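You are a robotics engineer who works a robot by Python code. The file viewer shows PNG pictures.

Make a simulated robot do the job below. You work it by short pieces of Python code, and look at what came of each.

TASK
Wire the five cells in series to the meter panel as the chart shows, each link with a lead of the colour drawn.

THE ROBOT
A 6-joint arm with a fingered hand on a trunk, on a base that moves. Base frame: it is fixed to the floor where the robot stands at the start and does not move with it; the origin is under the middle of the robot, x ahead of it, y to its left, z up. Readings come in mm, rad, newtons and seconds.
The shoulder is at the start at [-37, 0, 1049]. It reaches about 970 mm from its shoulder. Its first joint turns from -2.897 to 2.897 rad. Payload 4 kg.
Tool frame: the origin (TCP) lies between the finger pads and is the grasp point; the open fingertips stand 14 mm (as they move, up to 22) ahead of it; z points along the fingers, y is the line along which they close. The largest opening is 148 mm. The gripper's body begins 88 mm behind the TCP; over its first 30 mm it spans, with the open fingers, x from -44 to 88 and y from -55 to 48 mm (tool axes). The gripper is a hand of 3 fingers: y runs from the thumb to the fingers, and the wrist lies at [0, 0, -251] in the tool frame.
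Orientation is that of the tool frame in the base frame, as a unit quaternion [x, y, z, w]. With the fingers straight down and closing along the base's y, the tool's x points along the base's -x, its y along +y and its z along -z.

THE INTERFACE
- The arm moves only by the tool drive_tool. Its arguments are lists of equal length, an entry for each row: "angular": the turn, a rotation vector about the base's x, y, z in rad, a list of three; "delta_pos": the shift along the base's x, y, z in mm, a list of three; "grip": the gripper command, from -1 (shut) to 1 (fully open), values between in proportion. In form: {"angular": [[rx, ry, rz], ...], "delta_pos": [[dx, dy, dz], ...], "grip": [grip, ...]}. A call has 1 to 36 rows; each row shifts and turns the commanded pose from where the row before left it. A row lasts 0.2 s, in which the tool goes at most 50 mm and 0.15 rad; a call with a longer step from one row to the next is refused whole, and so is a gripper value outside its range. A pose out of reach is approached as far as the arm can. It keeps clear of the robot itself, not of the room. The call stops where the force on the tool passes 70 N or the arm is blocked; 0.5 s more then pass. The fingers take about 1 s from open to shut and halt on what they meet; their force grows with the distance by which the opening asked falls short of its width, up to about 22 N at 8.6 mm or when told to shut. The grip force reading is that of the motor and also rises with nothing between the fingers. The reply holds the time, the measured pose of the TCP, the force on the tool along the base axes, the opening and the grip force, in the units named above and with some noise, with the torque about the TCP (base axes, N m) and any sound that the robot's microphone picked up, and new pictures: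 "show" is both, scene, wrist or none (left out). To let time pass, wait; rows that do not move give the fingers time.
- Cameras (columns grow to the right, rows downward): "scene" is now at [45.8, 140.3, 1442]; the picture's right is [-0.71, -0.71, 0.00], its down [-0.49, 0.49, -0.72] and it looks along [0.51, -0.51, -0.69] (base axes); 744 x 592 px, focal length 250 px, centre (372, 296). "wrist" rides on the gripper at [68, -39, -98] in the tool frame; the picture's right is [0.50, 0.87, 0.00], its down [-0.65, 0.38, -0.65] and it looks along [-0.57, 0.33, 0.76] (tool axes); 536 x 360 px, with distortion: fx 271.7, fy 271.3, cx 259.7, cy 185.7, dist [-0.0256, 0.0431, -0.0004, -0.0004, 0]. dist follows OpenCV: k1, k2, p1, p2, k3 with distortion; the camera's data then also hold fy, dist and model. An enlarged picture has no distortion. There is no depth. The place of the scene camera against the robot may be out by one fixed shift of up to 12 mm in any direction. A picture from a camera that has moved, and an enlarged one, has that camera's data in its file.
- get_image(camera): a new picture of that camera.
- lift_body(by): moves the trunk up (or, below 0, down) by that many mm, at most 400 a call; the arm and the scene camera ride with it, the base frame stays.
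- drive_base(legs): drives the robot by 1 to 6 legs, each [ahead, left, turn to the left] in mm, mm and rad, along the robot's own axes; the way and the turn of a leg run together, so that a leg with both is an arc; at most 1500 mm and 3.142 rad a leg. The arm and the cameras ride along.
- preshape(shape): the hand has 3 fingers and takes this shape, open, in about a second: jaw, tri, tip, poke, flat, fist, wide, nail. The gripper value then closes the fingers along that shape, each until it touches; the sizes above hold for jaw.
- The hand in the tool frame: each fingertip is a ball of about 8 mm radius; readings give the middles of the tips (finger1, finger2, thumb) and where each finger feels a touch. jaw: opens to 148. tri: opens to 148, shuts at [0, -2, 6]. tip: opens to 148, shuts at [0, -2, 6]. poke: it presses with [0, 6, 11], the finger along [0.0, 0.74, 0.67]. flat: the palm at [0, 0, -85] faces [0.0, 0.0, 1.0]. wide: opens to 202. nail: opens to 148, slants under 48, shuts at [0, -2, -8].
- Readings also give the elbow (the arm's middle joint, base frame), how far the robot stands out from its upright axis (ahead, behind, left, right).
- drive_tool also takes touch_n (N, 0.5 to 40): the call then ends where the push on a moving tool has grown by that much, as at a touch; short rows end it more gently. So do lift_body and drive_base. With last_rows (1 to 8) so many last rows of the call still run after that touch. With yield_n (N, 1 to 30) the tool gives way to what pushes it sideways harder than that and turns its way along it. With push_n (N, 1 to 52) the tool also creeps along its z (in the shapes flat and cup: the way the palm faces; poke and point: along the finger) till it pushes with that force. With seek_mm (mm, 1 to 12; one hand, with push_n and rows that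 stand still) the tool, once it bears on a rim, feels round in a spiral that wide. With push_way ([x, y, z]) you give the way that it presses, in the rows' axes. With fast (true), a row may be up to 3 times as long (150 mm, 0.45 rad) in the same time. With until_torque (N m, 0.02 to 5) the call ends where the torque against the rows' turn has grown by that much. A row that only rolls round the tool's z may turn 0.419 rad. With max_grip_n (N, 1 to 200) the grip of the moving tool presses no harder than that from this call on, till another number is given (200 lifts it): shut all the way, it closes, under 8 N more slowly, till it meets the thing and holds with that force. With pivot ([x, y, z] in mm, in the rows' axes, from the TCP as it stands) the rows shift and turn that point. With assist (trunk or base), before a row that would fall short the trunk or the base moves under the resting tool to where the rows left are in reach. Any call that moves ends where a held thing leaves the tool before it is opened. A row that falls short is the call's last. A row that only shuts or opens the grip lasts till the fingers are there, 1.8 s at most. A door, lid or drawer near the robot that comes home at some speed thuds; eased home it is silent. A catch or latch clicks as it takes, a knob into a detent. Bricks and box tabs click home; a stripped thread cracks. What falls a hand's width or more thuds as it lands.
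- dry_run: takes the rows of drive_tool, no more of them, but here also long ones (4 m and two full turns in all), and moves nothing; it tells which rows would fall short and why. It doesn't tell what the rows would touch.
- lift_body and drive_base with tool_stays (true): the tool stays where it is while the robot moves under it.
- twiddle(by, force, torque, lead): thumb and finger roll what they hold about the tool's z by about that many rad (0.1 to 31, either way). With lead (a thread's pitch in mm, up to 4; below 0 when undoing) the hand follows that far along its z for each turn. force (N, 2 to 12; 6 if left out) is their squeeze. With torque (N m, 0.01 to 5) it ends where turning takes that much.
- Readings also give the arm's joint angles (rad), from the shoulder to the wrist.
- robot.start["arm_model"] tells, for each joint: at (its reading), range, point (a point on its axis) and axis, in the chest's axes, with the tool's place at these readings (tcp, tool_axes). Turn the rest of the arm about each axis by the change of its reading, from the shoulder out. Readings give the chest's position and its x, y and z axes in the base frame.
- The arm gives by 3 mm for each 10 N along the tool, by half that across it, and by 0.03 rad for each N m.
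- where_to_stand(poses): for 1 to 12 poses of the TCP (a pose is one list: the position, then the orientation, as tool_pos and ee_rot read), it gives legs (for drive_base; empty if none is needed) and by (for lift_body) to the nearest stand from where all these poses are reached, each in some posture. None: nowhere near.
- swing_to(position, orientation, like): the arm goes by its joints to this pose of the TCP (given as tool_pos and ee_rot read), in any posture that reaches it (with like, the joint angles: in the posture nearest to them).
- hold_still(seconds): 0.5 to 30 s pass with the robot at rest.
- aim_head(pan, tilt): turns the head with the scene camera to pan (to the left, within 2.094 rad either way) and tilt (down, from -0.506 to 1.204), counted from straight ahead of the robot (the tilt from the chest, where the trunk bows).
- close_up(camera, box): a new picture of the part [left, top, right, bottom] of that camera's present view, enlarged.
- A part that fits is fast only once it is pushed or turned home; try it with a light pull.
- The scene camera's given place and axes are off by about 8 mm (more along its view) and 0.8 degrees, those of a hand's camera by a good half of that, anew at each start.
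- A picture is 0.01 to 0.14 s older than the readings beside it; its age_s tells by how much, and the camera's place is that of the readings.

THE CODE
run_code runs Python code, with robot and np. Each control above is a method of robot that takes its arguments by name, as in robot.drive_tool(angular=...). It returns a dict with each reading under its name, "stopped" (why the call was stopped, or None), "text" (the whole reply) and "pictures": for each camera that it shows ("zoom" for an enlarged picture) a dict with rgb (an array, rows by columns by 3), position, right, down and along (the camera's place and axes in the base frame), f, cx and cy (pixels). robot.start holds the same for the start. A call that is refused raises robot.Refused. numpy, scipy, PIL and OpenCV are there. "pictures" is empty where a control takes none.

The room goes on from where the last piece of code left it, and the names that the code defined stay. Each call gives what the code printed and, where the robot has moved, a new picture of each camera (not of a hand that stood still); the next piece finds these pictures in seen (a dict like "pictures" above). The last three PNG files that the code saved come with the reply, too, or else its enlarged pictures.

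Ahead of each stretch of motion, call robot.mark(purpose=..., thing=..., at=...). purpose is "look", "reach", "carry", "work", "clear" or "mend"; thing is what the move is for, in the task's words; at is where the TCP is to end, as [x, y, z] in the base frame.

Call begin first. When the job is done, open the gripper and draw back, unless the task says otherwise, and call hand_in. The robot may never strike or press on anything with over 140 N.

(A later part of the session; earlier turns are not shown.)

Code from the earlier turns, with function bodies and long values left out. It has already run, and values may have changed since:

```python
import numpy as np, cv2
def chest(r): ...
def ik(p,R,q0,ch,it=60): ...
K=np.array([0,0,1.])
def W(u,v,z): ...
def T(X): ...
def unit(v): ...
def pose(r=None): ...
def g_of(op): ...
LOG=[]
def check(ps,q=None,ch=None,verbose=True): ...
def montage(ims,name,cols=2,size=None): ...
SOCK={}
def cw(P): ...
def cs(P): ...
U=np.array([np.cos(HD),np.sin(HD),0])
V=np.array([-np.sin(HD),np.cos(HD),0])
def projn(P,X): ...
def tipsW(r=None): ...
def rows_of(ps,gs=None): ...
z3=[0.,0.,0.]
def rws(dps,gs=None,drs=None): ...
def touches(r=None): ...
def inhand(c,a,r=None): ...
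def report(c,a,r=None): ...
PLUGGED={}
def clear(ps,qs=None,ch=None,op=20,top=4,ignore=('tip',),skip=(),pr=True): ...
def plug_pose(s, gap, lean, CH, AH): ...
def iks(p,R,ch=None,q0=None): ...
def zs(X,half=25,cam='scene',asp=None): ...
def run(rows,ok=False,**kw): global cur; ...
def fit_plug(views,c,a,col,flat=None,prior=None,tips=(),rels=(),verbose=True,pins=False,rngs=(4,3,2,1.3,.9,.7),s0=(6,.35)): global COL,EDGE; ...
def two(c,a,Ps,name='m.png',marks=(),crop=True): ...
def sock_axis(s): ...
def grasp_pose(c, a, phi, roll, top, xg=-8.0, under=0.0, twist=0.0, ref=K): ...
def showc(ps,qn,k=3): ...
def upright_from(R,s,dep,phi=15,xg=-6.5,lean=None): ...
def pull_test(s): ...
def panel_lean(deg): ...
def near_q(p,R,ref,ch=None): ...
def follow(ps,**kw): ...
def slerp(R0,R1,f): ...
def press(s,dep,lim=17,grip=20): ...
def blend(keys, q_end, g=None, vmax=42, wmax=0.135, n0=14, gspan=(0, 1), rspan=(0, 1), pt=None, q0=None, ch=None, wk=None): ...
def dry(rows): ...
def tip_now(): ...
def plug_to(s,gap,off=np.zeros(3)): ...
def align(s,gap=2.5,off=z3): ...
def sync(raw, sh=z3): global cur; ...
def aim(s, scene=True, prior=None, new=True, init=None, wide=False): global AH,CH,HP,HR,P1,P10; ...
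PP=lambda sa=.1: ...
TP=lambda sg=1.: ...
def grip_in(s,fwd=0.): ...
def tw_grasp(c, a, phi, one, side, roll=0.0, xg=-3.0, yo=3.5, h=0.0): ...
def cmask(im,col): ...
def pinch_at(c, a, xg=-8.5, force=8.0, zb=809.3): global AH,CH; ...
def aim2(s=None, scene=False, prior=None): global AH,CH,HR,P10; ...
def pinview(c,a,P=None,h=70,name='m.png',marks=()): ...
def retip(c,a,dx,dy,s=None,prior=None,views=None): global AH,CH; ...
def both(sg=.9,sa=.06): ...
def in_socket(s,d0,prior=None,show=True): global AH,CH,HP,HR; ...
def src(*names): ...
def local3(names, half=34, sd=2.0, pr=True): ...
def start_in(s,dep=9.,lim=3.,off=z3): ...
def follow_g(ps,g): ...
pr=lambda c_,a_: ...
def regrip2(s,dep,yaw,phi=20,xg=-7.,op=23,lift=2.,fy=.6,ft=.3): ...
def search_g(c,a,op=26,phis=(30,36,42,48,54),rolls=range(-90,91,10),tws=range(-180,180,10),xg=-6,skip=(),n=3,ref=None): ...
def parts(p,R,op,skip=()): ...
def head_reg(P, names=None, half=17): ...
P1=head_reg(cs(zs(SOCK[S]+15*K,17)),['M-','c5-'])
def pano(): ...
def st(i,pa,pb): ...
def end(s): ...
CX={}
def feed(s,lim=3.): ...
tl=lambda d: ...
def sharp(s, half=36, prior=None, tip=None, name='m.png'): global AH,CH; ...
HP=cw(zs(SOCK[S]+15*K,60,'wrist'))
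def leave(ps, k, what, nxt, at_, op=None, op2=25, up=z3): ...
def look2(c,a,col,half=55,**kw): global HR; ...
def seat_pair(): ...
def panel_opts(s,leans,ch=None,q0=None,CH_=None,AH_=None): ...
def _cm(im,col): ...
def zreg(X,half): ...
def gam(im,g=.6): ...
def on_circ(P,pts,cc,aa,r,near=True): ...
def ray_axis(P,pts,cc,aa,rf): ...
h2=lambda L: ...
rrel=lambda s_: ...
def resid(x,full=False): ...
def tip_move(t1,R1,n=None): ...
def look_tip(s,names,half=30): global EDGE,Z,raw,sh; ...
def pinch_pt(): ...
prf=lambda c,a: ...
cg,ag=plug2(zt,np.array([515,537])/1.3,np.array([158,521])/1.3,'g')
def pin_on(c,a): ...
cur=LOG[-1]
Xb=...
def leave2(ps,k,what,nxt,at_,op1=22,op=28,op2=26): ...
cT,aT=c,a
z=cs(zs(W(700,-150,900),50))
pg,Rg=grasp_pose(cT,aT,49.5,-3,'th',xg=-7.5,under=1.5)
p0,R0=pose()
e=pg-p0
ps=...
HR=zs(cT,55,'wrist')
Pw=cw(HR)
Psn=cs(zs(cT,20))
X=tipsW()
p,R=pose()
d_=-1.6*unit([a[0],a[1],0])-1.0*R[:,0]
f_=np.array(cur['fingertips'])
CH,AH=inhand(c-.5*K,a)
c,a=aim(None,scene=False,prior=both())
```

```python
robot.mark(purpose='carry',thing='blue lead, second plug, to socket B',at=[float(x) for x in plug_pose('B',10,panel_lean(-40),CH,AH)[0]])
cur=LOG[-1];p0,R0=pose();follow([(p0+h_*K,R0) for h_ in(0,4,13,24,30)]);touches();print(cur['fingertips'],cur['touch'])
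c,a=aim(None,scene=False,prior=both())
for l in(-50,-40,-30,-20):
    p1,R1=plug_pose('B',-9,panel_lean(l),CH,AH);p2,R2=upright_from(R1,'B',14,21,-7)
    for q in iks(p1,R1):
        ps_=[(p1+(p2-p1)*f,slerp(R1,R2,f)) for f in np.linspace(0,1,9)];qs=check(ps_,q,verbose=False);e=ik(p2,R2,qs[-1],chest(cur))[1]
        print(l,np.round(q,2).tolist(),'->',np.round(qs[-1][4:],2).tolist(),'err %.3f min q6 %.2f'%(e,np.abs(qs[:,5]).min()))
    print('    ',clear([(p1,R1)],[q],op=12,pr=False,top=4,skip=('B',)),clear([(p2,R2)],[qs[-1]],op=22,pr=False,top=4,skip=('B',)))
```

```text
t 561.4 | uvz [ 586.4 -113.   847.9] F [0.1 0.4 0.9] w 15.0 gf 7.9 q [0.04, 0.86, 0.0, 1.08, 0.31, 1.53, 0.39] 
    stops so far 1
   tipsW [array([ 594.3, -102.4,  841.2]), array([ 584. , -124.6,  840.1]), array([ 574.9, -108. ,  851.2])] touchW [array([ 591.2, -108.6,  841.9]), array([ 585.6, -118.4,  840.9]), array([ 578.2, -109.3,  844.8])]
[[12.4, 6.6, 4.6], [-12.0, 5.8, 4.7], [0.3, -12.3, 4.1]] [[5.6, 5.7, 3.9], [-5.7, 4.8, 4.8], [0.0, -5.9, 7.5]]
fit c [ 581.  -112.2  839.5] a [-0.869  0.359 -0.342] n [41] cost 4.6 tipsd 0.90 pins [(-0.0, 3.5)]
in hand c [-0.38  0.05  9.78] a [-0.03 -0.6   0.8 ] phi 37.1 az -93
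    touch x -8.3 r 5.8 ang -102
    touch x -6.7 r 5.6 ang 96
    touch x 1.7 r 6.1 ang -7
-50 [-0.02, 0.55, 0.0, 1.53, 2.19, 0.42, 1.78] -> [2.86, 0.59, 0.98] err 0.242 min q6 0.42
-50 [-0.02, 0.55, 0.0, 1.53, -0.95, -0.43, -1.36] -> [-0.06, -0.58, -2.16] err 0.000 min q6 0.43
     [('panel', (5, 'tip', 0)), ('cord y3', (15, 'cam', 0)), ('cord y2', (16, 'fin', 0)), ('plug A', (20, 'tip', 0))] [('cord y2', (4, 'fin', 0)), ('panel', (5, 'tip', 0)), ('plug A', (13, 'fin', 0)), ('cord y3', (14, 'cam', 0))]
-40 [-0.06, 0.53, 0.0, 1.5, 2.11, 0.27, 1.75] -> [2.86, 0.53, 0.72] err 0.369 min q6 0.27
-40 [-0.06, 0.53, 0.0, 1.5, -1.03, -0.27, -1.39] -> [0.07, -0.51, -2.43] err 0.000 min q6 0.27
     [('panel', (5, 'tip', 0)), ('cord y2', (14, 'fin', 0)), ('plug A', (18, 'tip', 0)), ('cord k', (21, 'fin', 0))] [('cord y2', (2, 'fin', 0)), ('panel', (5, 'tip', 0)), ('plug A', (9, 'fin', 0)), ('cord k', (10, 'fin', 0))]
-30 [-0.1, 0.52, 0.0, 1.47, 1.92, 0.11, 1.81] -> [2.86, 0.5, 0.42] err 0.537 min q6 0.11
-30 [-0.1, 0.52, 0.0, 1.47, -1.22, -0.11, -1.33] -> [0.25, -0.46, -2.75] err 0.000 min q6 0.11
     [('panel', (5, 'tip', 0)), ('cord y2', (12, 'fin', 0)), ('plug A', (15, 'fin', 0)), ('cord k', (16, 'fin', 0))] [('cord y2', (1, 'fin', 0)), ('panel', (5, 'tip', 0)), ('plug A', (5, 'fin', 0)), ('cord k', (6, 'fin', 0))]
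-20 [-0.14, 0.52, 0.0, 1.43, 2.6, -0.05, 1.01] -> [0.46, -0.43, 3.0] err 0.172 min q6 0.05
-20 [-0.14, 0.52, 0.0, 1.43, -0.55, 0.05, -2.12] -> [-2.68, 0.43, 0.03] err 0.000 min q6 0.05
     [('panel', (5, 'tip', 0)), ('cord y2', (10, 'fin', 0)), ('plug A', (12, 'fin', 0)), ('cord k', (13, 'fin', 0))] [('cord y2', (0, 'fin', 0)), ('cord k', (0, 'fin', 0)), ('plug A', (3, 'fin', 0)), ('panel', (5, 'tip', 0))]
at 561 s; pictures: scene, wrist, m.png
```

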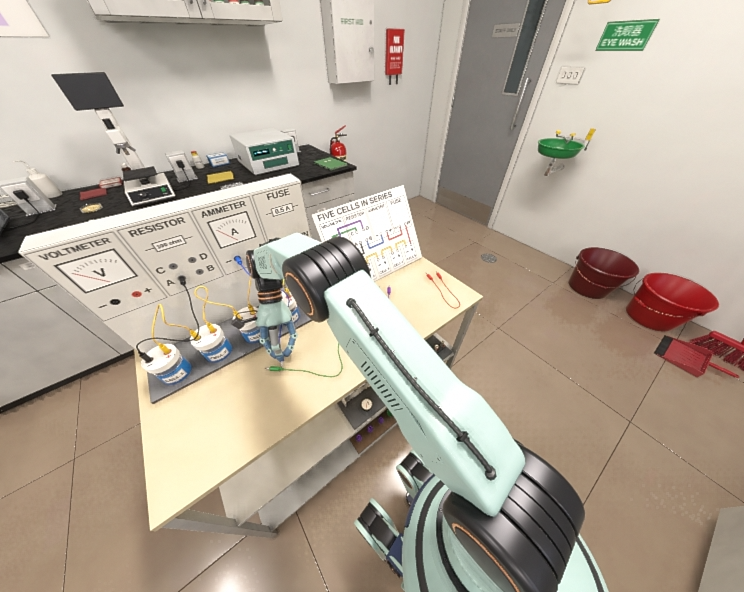

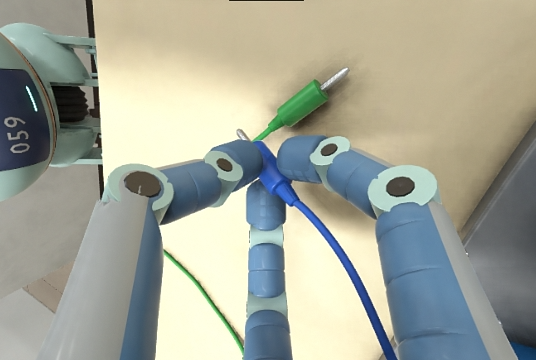

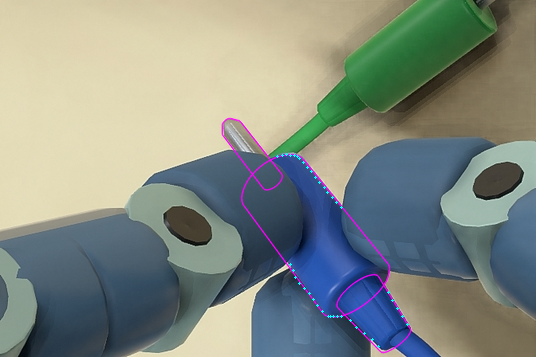

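```python
p1,R1=plug_pose('B',10,panel_lean(-48),CH,AH);q1=near_q(p1,R1,[-0.02,0.55,0,1.53,-0.95,-0.43,-1.36])
keys=[W(583,-112,920),W(605,-105,1020),W(670,-75,1085),W(745,-45,1078),W(790,-34,1032)]
for wk in([[-.5,.75,-.75]],[[-.75,.6,-.9]]):
    rows,ps,qn=blend(keys,q1,pt=CH,wk=wk,rspan=(.05,.85),n0=22,vmax=40);showc(ps,qn,3);clear(ps[1:],qn[1:],op=12,top=5);dry(rows)
```

```text
0 [ 581. -112.  839.] [-0.87  0.36 -0.34] [0.04 0.86 0.   1.07 0.31 1.53 0.39]
3 [ 581. -112.  880.] [-0.87  0.2  -0.45] [-0.    0.74  0.    1.15  0.22  1.48  0.27]
6 [ 581. -112.  913.] [-0.79 -0.11 -0.6 ] [-0.08  0.6   0.    1.27  0.05  1.37  0.05]
9 [ 584. -111.  947.] [-0.6  -0.39 -0.7 ] [-0.15  0.46  0.    1.39 -0.11  1.24 -0.17]
12 [ 592. -109.  984.] [-0.31 -0.59 -0.74] [-0.21  0.33  0.    1.52 -0.26  1.09 -0.38]
15 [ 603. -105. 1018.] [ 0.04 -0.69 -0.72] [-0.25  0.21  0.    1.65 -0.4   0.91 -0.58]
18 [ 625.  -96. 1055.] [ 0.39 -0.68 -0.62] [-0.26  0.12  0.    1.74 -0.53  0.7  -0.79]
21 [ 660.  -79. 1083.] [ 0.7  -0.55 -0.46] [-0.24  0.08  0.    1.8  -0.65  0.44 -1.  ]
24 [ 705.  -60. 1083.] [ 0.91 -0.33 -0.25] [-0.16  0.14  0.    1.82 -0.77  0.09 -1.22]
27 [ 755.  -42. 1074.] [ 1.   -0.04 -0.01] [-0.05  0.29  0.    1.77 -0.87 -0.34 -1.43]
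30 [ 805.  -33. 1014.] [ 1. -0. -0.] [-0.03  0.5   0.    1.61 -0.88 -0.41 -1.46]
pin clearance [(43, 'table'), (53, 'cord y2'), (60, 'panel')]
clear [('cord y2', (8, 'fin', 29)), ('plug A', (23, 'tip', 29)), ('cord k', (23, 'tip', 29)), ('panel', (24, 'tip', 29)), ('cord y3', (30, 'cam', 29))]
dry: every row is in reach
0 [ 581. -112.  839.] [-0.87  0.36 -0.34] [0.04 0.86 0.   1.07 0.31 1.53 0.39]
3 [ 581. -112.  878.] [-0.87  0.19 -0.45] [-0.01  0.75  0.    1.14  0.2   1.49  0.28]
6 [ 581. -112.  907.] [-0.8  -0.15 -0.58] [-0.1   0.63  0.    1.23  0.01  1.41  0.09]
9 [ 583. -112.  938.] [-0.62 -0.45 -0.64] [-0.19  0.51  0.    1.35 -0.18  1.3  -0.1 ]
12 [ 589. -110.  972.] [-0.33 -0.68 -0.66] [-0.26  0.39  0.    1.48 -0.36  1.17 -0.3 ]
15 [ 599. -107. 1006.] [ 0.01 -0.78 -0.62] [-0.31  0.26  0.    1.62 -0.52  1.01 -0.5 ]
18 [ 616. -100. 1041.] [ 0.37 -0.75 -0.54] [-0.32  0.15  0.    1.74 -0.67  0.8  -0.71]
21 [ 651.  -83. 1079.] [ 0.69 -0.6  -0.41] [-0.28  0.09  0.    1.79 -0.77  0.54 -0.95]
24 [ 700.  -62. 1084.] [ 0.91 -0.34 -0.24] [-0.18  0.14  0.    1.81 -0.84  0.15 -1.2 ]
27 [ 754.  -42. 1074.] [ 1.   -0.04 -0.01] [-0.05  0.29  0.    1.77 -0.88 -0.34 -1.42]
30 [ 805.  -33. 1014.] [ 1. -0. -0.] [-0.03  0.5   0.    1.61 -0.88 -0.41 -1.46]
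pin clearance [(43, 'table'), (53, 'cord y2'), (60, 'panel')]
clear [('cord y2', (8, 'fin', 29)), ('plug A', (23, 'tip', 29)), ('cord k', (23, 'tip', 29)), ('panel', (24, 'tip', 29)), ('cord y3', (30, 'cam', 29))]
dry: every row is in reach
at 561 s; pictures: scene, wrist
```

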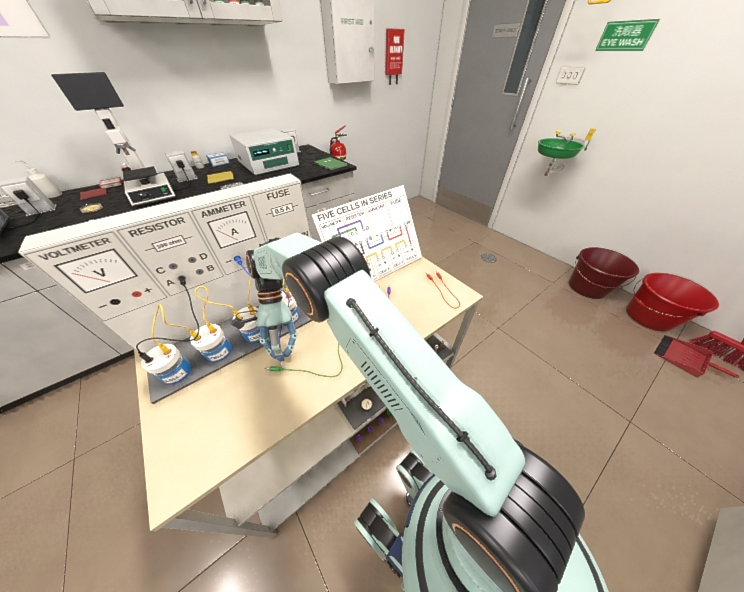

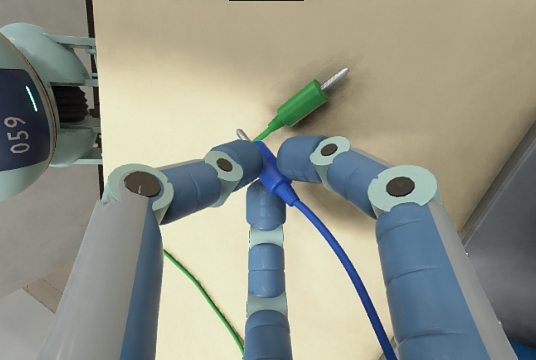

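```python
p1,R1=plug_pose('B',10,panel_lean(-46),CH,AH);q1=near_q(p1,R1,[-0.02,0.55,0,1.53,2.2,0.43,1.7])
keys=[W(583,-112,920),W(605,-105,1020),W(670,-75,1085),W(745,-45,1080),W(790,-34,1034)]
for wk in([[1.4,.85,1.1]],None):
    rows,ps,qn=blend(keys,q1,pt=CH,wk=wk,rspan=(.05,.85),n0=22,vmax=40);showc(ps,qn,3);clear(ps[1:],qn[1:],op=12,top=6);dry(rows)
pe,Re=plug_pose('B',-16,panel_lean(-46),CH,AH)
for ph_ in(37,32,28,25,22):
    p2,R2=upright_from(Re,'B',16,ph_,-7);q,e=ik(p2,R2,q1,chest(cur));print(ph_,np.round(q,2).tolist(),'%.3f'%e,parts(p2,R2,13,skip=('B',)))
```

```text
0 [ 581. -112.  839.] [-0.87  0.36 -0.34] [0.04 0.86 0.   1.07 0.31 1.53 0.39]
3 [ 581. -112.  885.] [-0.77  0.54 -0.35] [0.09 0.72 0.   1.22 0.43 1.45 0.46]
6 [ 582. -112.  925.] [-0.51  0.81 -0.29] [0.17 0.56 0.   1.45 0.65 1.31 0.6 ]
9 [ 587. -110.  968.] [-0.18  0.96 -0.2 ] [0.23 0.41 0.   1.65 0.87 1.17 0.75]
12 [ 600. -106. 1009.] [ 0.17  0.98 -0.09] [0.25 0.27 0.   1.81 1.1  1.03 0.9 ]
15 [ 621.  -97. 1050.] [0.49 0.87 0.04] [0.23 0.17 0.   1.92 1.35 0.88 1.07]
18 [ 659.  -79. 1083.] [0.74 0.65 0.16] [0.16 0.14 0.   1.93 1.62 0.72 1.25]
21 [ 702.  -61. 1084.] [0.9  0.39 0.17] [0.07 0.2  0.   1.89 1.88 0.58 1.42]
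24 [ 745.  -45. 1080.] [0.99 0.12 0.1 ] [-0.01  0.27  0.    1.8   2.14  0.44  1.59]
27 [ 797.  -33. 1025.] [1. 0. 0.] [-0.04  0.46  0.    1.63  2.25  0.38  1.67]
28 [ 805.  -33. 1014.] [ 1. -0. -0.] [-0.04  0.49  0.    1.6   2.25  0.38  1.67]
pin clearance [(43, 'table'), (56, 'cord y2'), (57, 'panel')]
clear [('cord y2', (7, 'fin', 27)), ('plug A', (23, 'tip', 27)), ('cord k', (23, 'tip', 27)), ('panel', (24, 'tip', 27)), ('cord y3', (33, 'cam', 27)), ('cell3', (36, 'fin', 0))]
dry: every row is in reach
0 [ 581. -112.  839.] [-0.87  0.36 -0.34] [0.04 0.86 0.   1.07 0.31 1.53 0.39]
3 [ 581. -112.  885.] [-0.76  0.55 -0.34] [0.09 0.72 0.   1.22 0.44 1.45 0.47]
6 [ 582. -112.  927.] [-0.5   0.82 -0.27] [0.18 0.56 0.   1.44 0.66 1.32 0.62]
9 [ 588. -110.  971.] [-0.16  0.97 -0.17] [0.24 0.41 0.   1.65 0.89 1.19 0.77]
12 [ 601. -105. 1013.] [ 0.21  0.98 -0.05] [0.26 0.27 0.   1.82 1.13 1.04 0.93]
15 [ 626.  -95. 1056.] [0.53 0.84 0.08] [0.23 0.17 0.   1.92 1.4  0.89 1.1 ]
18 [ 666.  -76. 1085.] [0.78 0.6  0.18] [0.15 0.15 0.   1.93 1.68 0.72 1.29]
21 [ 713.  -56. 1083.] [0.93 0.33 0.16] [0.05 0.22 0.   1.87 1.95 0.56 1.47]
24 [ 756.  -42. 1075.] [1.   0.04 0.06] [-0.03  0.3   0.    1.77  2.21  0.41  1.64]
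27 [ 805.  -33. 1014.] [ 1. -0. -0.] [-0.04  0.49  0.    1.6   2.25  0.38  1.67]
pin clearance [(43, 'table'), (57, 'cord y2'), (58, 'panel')]
clear [('cord y2', (7, 'fin', 26)), ('plug A', (23, 'tip', 26)), ('cord k', (23, 'tip', 26)), ('panel', (24, 'tip', 26)), ('cord y3', (33, 'cam', 26)), ('cell3', (36, 'fin', 0))]
dry: every row is in reach
37 [-0.04, 0.55, 0.0, 1.5, 2.15, 0.36, 1.78] 0.000 {'tip': (1.3, 'panel'), 'fin': (5.6, 'panel'), 'palm': (27.0, 'cord y2'), 'cam': (16.9, 'cord y3'), 'wrist': (40.1, 'cord y2')}
32 [-0.06, 0.54, 0.0, 1.55, 2.54, 0.38, 1.41] 0.000 {'tip': (2.3, 'panel'), 'fin': (8.4, 'panel'), 'palm': (22.7, 'cord y2'), 'cam': (17.5, 'cord y3'), 'wrist': (34.6, 'cord y2')}
28 [-0.09, 0.55, 0.0, 1.59, 2.8, 0.42, 1.17] 0.000 {'tip': (3.2, 'panel'), 'fin': (7.1, 'cord y2'), 'palm': (20.0, 'cord y2'), 'cam': (18.0, 'cord y3'), 'wrist': (30.6, 'cord y2')}
25 [-0.1, 0.55, 0.0, 1.61, 2.86, 0.47, 1.03] 0.104 {'tip': (3.9, 'panel'), 'fin': (5.2, 'cord y2'), 'palm': (18.5, 'cord y2'), 'cam': (18.3, 'cord y3'), 'wrist': (27.8, 'cord y2')}
22 [-0.12, 0.56, 0.0, 1.63, 2.86, 0.54, 0.91] 0.243 {'tip': (4.7, 'panel'), 'fin': (3.7, 'cord y2'), 'palm': (17.3, 'cord y2'), 'cam': (18.4, 'cord y3'), 'wrist': (25.2, 'cord y2')}
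at 561 s; pictures: scene, wrist
```

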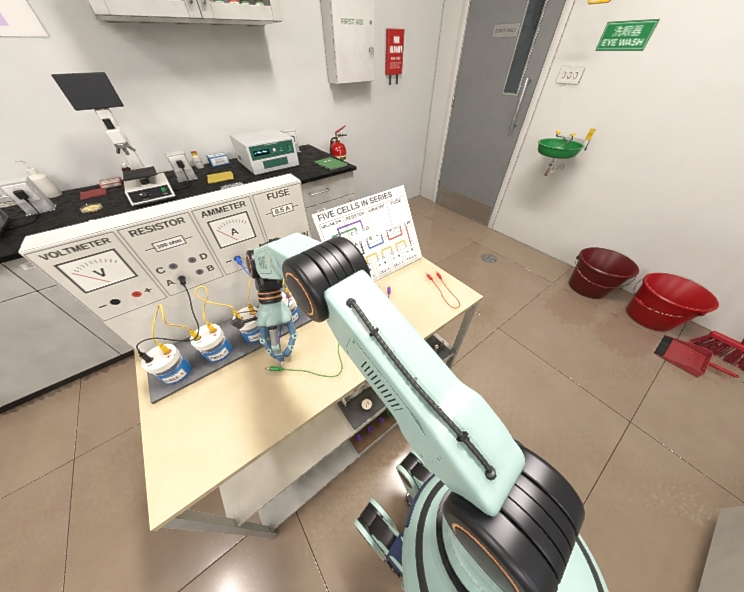

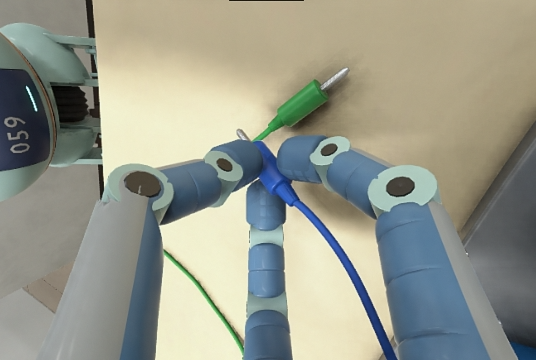

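```python
robot.mark(purpose='carry',thing='blue lead, second plug, to socket B',at=[float(x) for x in ps[-1][0]])
follow(ps);touches();print(cur['fingertips'],cur['touch'])
c,a=aim('B',scene=True,prior=both())
```

```text
t 567.2 | uvz [ 799.9  -36.2 1019.4] F [ 0.1 -0.1 -0.5] w 15.5 gf 8.3 q [-0.04, 0.5, 0.0, 1.59, 2.23, 0.39, 1.69] 
    stops so far 1
   tipsW [array([ 799.3,  -38.4, 1004.8]), array([ 800.2,  -22.7, 1021.9]), array([ 810.6,  -42.2, 1023.8])] touchW [array([ 799.7,  -35.7, 1009.9]), array([ 799.9,  -26.1, 1018.8]), array([ 809.9,  -36.5, 1018.7])]
[[12.4, 6.6, 4.6], [-10.8, 6.8, 5.2], [0.3, -12.3, 4.1]] [[6.8, 5.4, 4.0], [-6.2, 6.5, 4.7], [0.4, -5.8, 8.1]]
   holes [('B', [0.7, 0.34], np.float64(1.45)), ('D', [0.62, 0.3], np.float64(0.88))]
   holes [('B', [-0.02, 0.7], np.float64(0.79)), ('D', [0.18, 0.74], np.float64(1.67))]
fit c [ 809.5  -32.4 1015.2] a [ 0.995  0.087 -0.053] n [45, 0] cost 6.5 tipsd 0.31 pins [(-0.0, 2.3), (-0.9, 1.1)]
in hand c [-0.28 -0.04 10.45] a [-0.04 -0.52  0.85] phi 31.5 az -95
    touch x -8.6 r 6.8 ang -105
    touch x -8.0 r 6.8 ang 108
    touch x 1.0 r 6.2 ang -11
tip - socket [-5.7  3.3 -0.7] tilt 5.7 hand vs reading [ 1.3 -0.9 -0.1]
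crop at 195 156
at 567 s; pictures: scene, wrist, m.png
```

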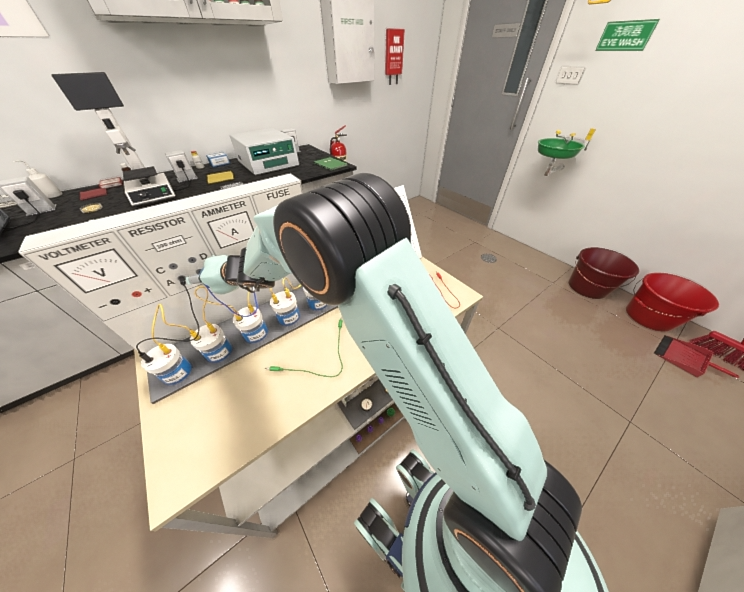

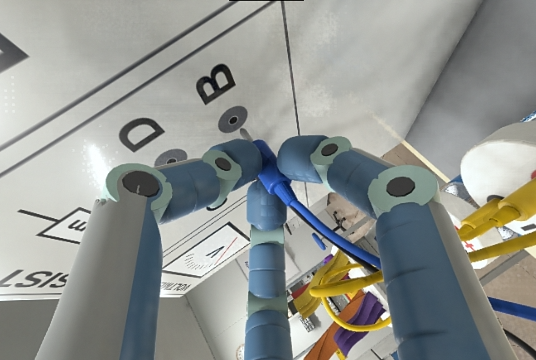

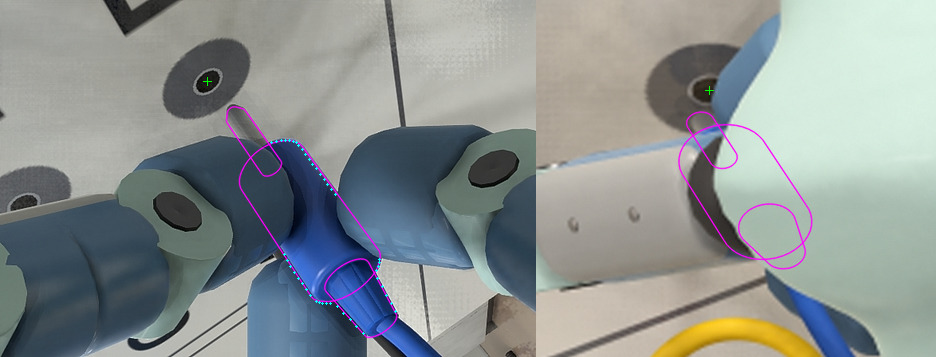

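```python
pinview(c,a,HP,60,'m.png',marks=[SOCK['B']]);pinview(c,a,P1,70,'m2.png',marks=[SOCK['B']])
```

```text
crop 182 66 x4
crop 293 215 x4
at 567 s; pictures: m.png, m2.png
```

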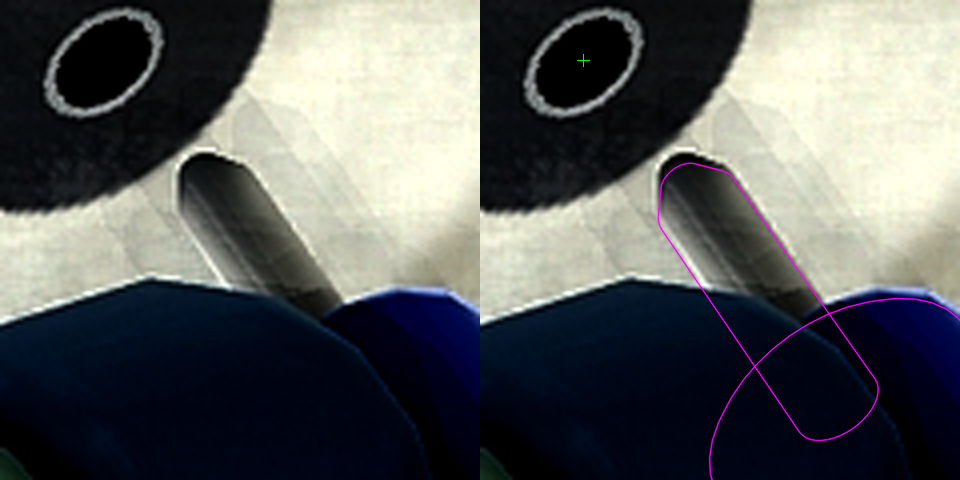

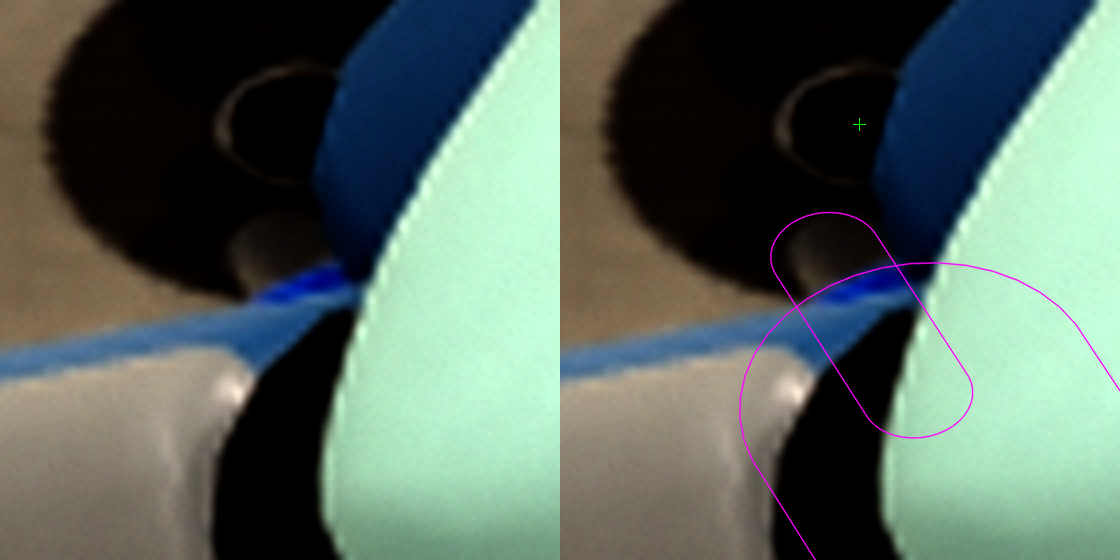

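```python
t0=projn(HP,c+28.7*a)[0]+[-.6,-2.2];t1=projn(P1,c+28.7*a)[0]+[3,.5]
c,a=fit_plug([HP,P1],c,a,'b',prior=both()(),tips=[(0,t0),(1,t1)],rngs=(1.5,1.2,1.,.8,.7),s0=(1.5,.1));report(c,a);CH,AH=inhand(c,a);print('tip - socket',T(c+29*a-SOCK['B']))
p1,R1=plug_to('B',2.5);print(ik(p1,R1,np.array(cur['joint angles']),chest(cur))[0].round(2).tolist())
align('B',2.8);touches()
c,a=aim('B',scene=True,prior=both());pinview(c,a,HP,60,'m2.png',marks=[SOCK['B']])
```

```text
fit c [ 809.4  -32.6 1015.2] a [ 0.996  0.078 -0.053] n [44, 0] cost 6.7 tipsd 0.25 pins 
in hand c [-0.16 -0.1  10.25] a [-0.04 -0.53  0.85] phi 31.9 az -94
    touch x -8.5 r 6.8 ang -105
    touch x -8.0 r 6.9 ang 109
    touch x 1.2 r 6.0 ang -9
tip - socket [-5.8  2.8 -0.6]
[-0.07, 0.51, 0.0, 1.62, 2.6, 0.4, 1.36]
t 568.1 | uvz [ 801.5  -36.3 1017.8] F [ 0.  -0.9 -0.7] w 13.7 gf 7.5 q [-0.07, 0.5, 0.0, 1.63, 2.61, 0.39, 1.35] 
    stops so far 1
   tipsW [array([ 801.5,  -38.4, 1003.2]), array([ 802.8,  -22.9, 1020.4]), array([ 812.2,  -42.2, 1022.5])] touchW [array([ 801.6,  -35.8, 1007.6]), array([ 803. ,  -27. , 1016.4]), array([ 811.5,  -37.1, 1018.4])]
   holes [('B', [-0.42, 1.38], np.float64(1.34))]
   holes [('B', [-0.06, 0.7], np.float64(1.06)), ('D', [0.22, 0.74], np.float64(1.64))]
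fit c [ 811.5  -32.8 1013.3] a [ 0.999  0.032 -0.027] n [46, 5] cost 7.1 tipsd 0.56 pins [(0.1, 2.2), None]
in hand c [ 0.15 -0.13 10.03] a [-0.04 -0.49  0.87] phi 29.6 az -95
    touch x -8.4 r 7.3 ang -112
    touch x -7.0 r 6.4 ang 115
    touch x 1.1 r 6.3 ang -1
tip - socket [-3.6  1.3 -1.8] tilt 2.2 hand vs reading [ 1.4 -0.  -0.7]
crop at 193 156
crop 179 74 x4
at 568 s; pictures: scene, wrist, m.png, m2.png
```

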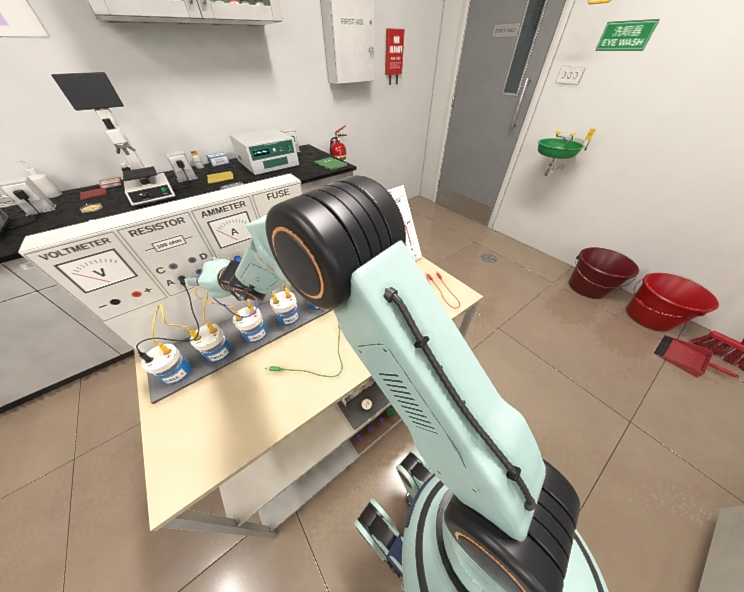

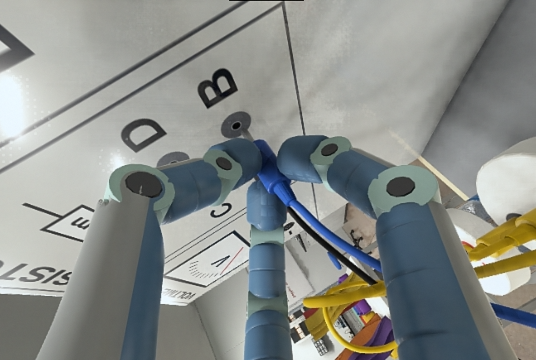

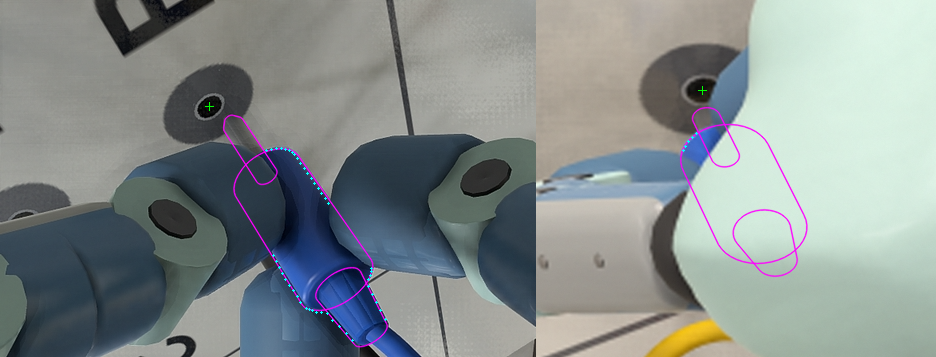

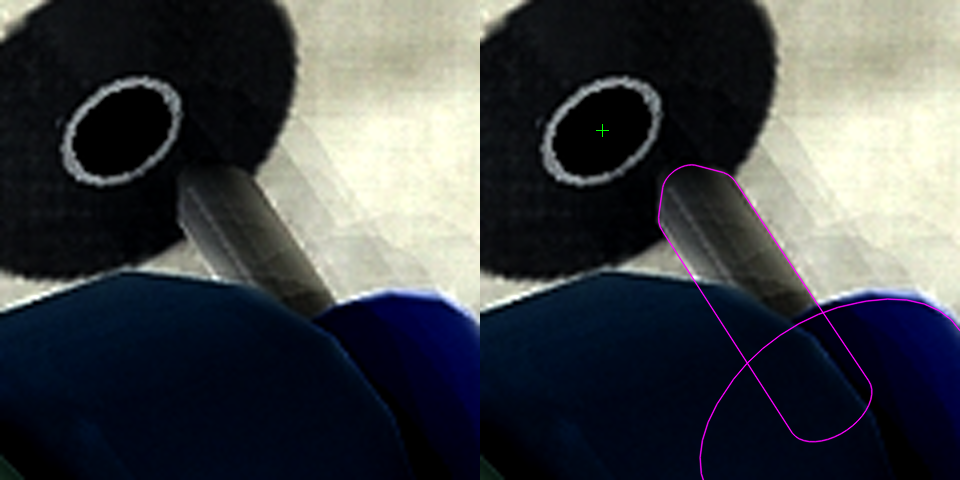

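```python
t0=projn(HP,c+28.7*a)[0]+[-.6,-2.0]
c,a=fit_plug([HP,P1],c,a,'b',prior=both()(),tips=[(0,t0)],rngs=(1.5,1.2,1.,.8,.7),s0=(1.5,.1));report(c,a);CH,AH=inhand(c,a);print('tip - socket',T(c+29*a-SOCK['B']))
d=start_in('B',7,3.);touches();print(cur['fingertips'],cur['touch'])
c,a,dep=in_socket('B',max(d,0))
```

```text
fit c [ 811.5  -32.8 1013.4] a [ 1.     0.018 -0.021] n [46, 6] cost 6.7 tipsd 0.33 pins 
in hand c [ 0.1  -0.18 10.02] a [-0.04 -0.5   0.86] phi 30.4 az -94
    touch x -8.4 r 7.3 ang -111
    touch x -7.0 r 6.3 ang 115
    touch x 1.2 r 6.2 ang -0
tip - socket [-3.5  0.9 -1.6]
t 569.6 | uvz [ 810.   -35.5 1019.9] F [-2.2  0.1 -0.6] w 15.8 gf 8.3 q [-0.07, 0.52, 0.0, 1.59, 2.57, 0.38, 1.39] 
    stops so far 1
tip [3.5 1.8 1.2]
   tipsW [array([ 809.2,  -37.4, 1006.4]), array([ 811.7,  -22.9, 1024. ]), array([ 818.7,  -40.3, 1023.9])] touchW [array([ 810.6,  -35.4, 1011.1]), array([ 810.5,  -26.8, 1019.6]), array([ 818.7,  -36.9, 1020.3])]
[[11.4, 6.5, 3.7], [-11.4, 5.1, 4.7], [-0.2, -9.9, 4.1]] [[6.5, 4.5, 3.8], [-5.5, 5.6, 3.8], [0.3, -5.7, 6.7]]
fit c [ 820.   -33.2 1016.1] a [ 0.999 -0.001 -0.049] n [44] cost 5.3 tipsd 0.60 pins 
in hand c [ 0.13 -0.37  9.74] a [-0.   -0.5   0.86] phi 30.2 az -91
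    touch x -7.6 r 6.5 ang -101
    touch x -8.1 r 6.1 ang 111
    touch x 0.0 r 6.1 ang -2
depth 4.8 tilt 2.8
at 570 s; pictures: scene, wrist, m.png
```

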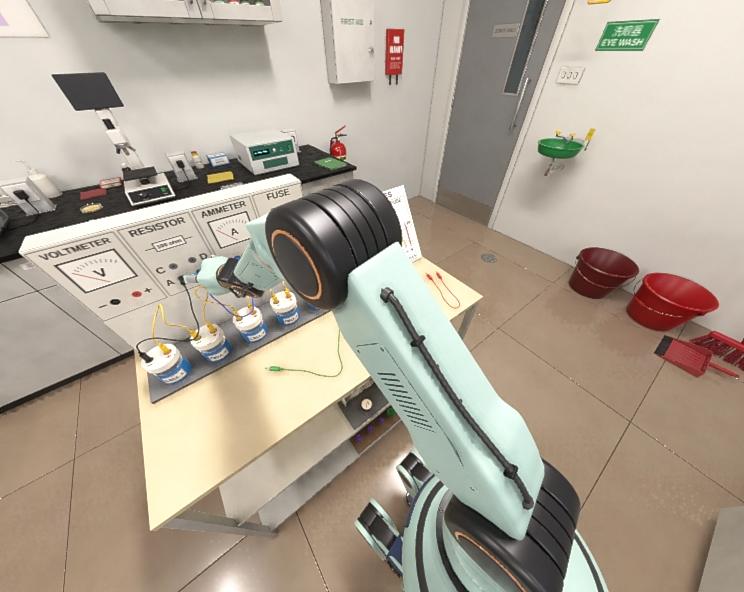

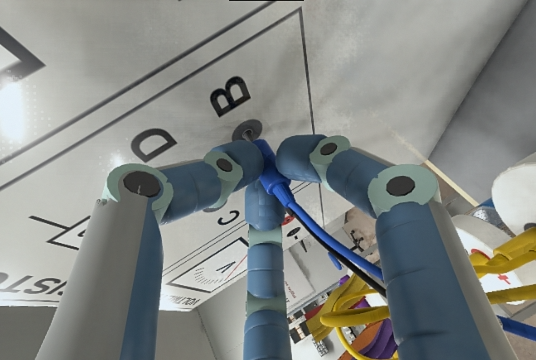

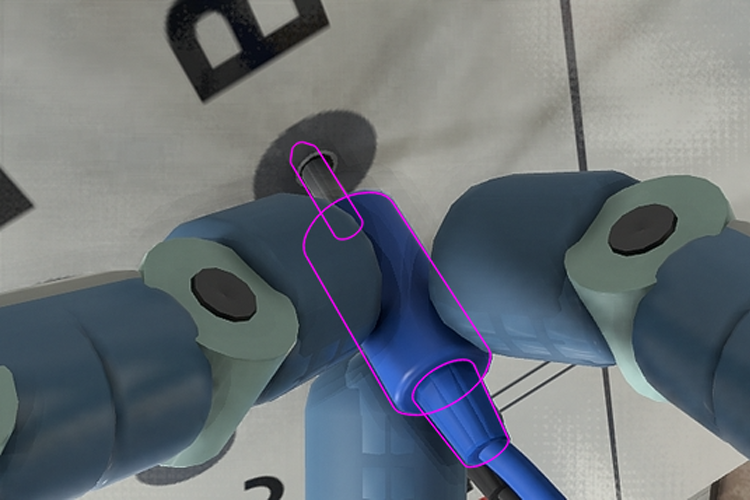

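```python
def press2(s,c,dep,lim=17,grip=20):
    ax=sock_axis(s);e=SOCK[s]-c;e=e-(e@ax)*ax;n=int(np.ceil((16-dep+9)/2.3))
    r=run(rws([e*.6+.5*ax,e*.3+1.2*ax]+[2.3*ax]*(n-1)+[z3]),touch_n=lim,max_grip_n=grip,ok=True);touches();return r
r=press2('B',c,dep);print(cur['fingertips'],cur['touch'])
c,a,dep=in_socket('B',15.5)
```

```text
t 572.3 | uvz [ 823.7  -37.7 1018.9] F [-9.5  2.2  0.5] w 16.5 gf 20.2 q [-0.06, 0.55, 0.0, 1.53, 2.52, 0.36, 1.45] STOP: stopped in row 11: the force on the tool changed by as much as was asked; the commanded po
    heard snap
    stops so far 1
   tipsW [array([ 822.3,  -38.3, 1005.6]), array([ 824.5,  -25.1, 1022.9]), array([ 829.7,  -42.8, 1022.6])] touchW [array([ 823.9,  -36.5, 1008.9]), array([ 823.9,  -28.5, 1019.4]), array([ 829.2,  -38.7, 1018.7])]
[[10.5, 7.5, 3.5], [-11.3, 5.6, 3.9], [0.3, -8.5, 1.8]] [[6.8, 6.1, 4.3], [-6.4, 5.6, 3.5], [0.6, -3.5, 4.3]]
fit c [ 830.8  -33.5 1014.5] a [1.    0.015 0.002] n [41] cost 5.4 tipsd 1.07 pins 
in hand c [-0.28  1.76  8.8 ] a [-0.05 -0.52  0.85] phi 31.6 az -95
    touch x -6.4 r 6.9 ang -106
    touch x -6.2 r 6.4 ang 90
    touch x -1.1 r 6.9 ang -11
depth 15.8 tilt 0.6
at 572 s; pictures: scene, wrist, m.png
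```

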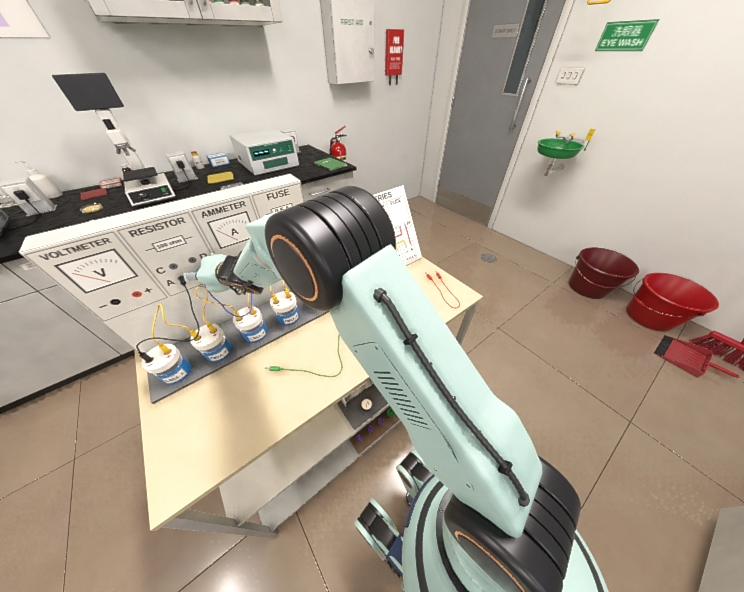

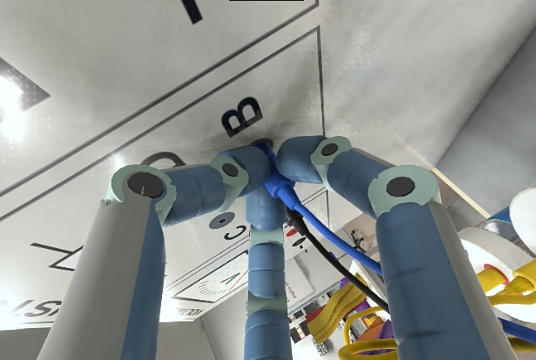

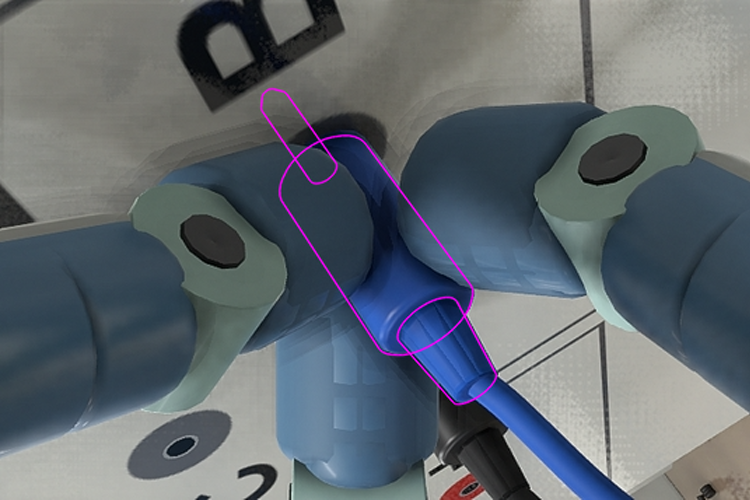

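```python
pull_test('B');PLUGGED['B']='b'
zt=cs(zs(W(560,-730,805),28));montage([cv2.resize(zt['rgb'],None,fx=1.4,fy=1.4,interpolation=cv2.INTER_CUBIC)],'m.png',1)
zw=cs(zs(W(760,-90,980),36));montage([zw['rgb']],'m2.png',1)
```

```text
t 573.1 | uvz [ 823.3  -37.4 1018.8] F [-3.8 -0.1  0.9] w 16.6 gf 19.8 q [-0.06, 0.55, 0.0, 1.53, 2.53, 0.36, 1.44] 
    stops so far 1
t 574.5 | uvz [ 823.3  -36.  1018.6] F [ 1.2 -0.5  1.3] w 16.6 gf 20.0 q [-0.06, 0.55, 0.0, 1.54, 2.54, 0.36, 1.42] 
    stops so far 1
moved by pull -0.0 pull 1.2
at 575 s; pictures: scene, wrist, m.png, m2.png
```

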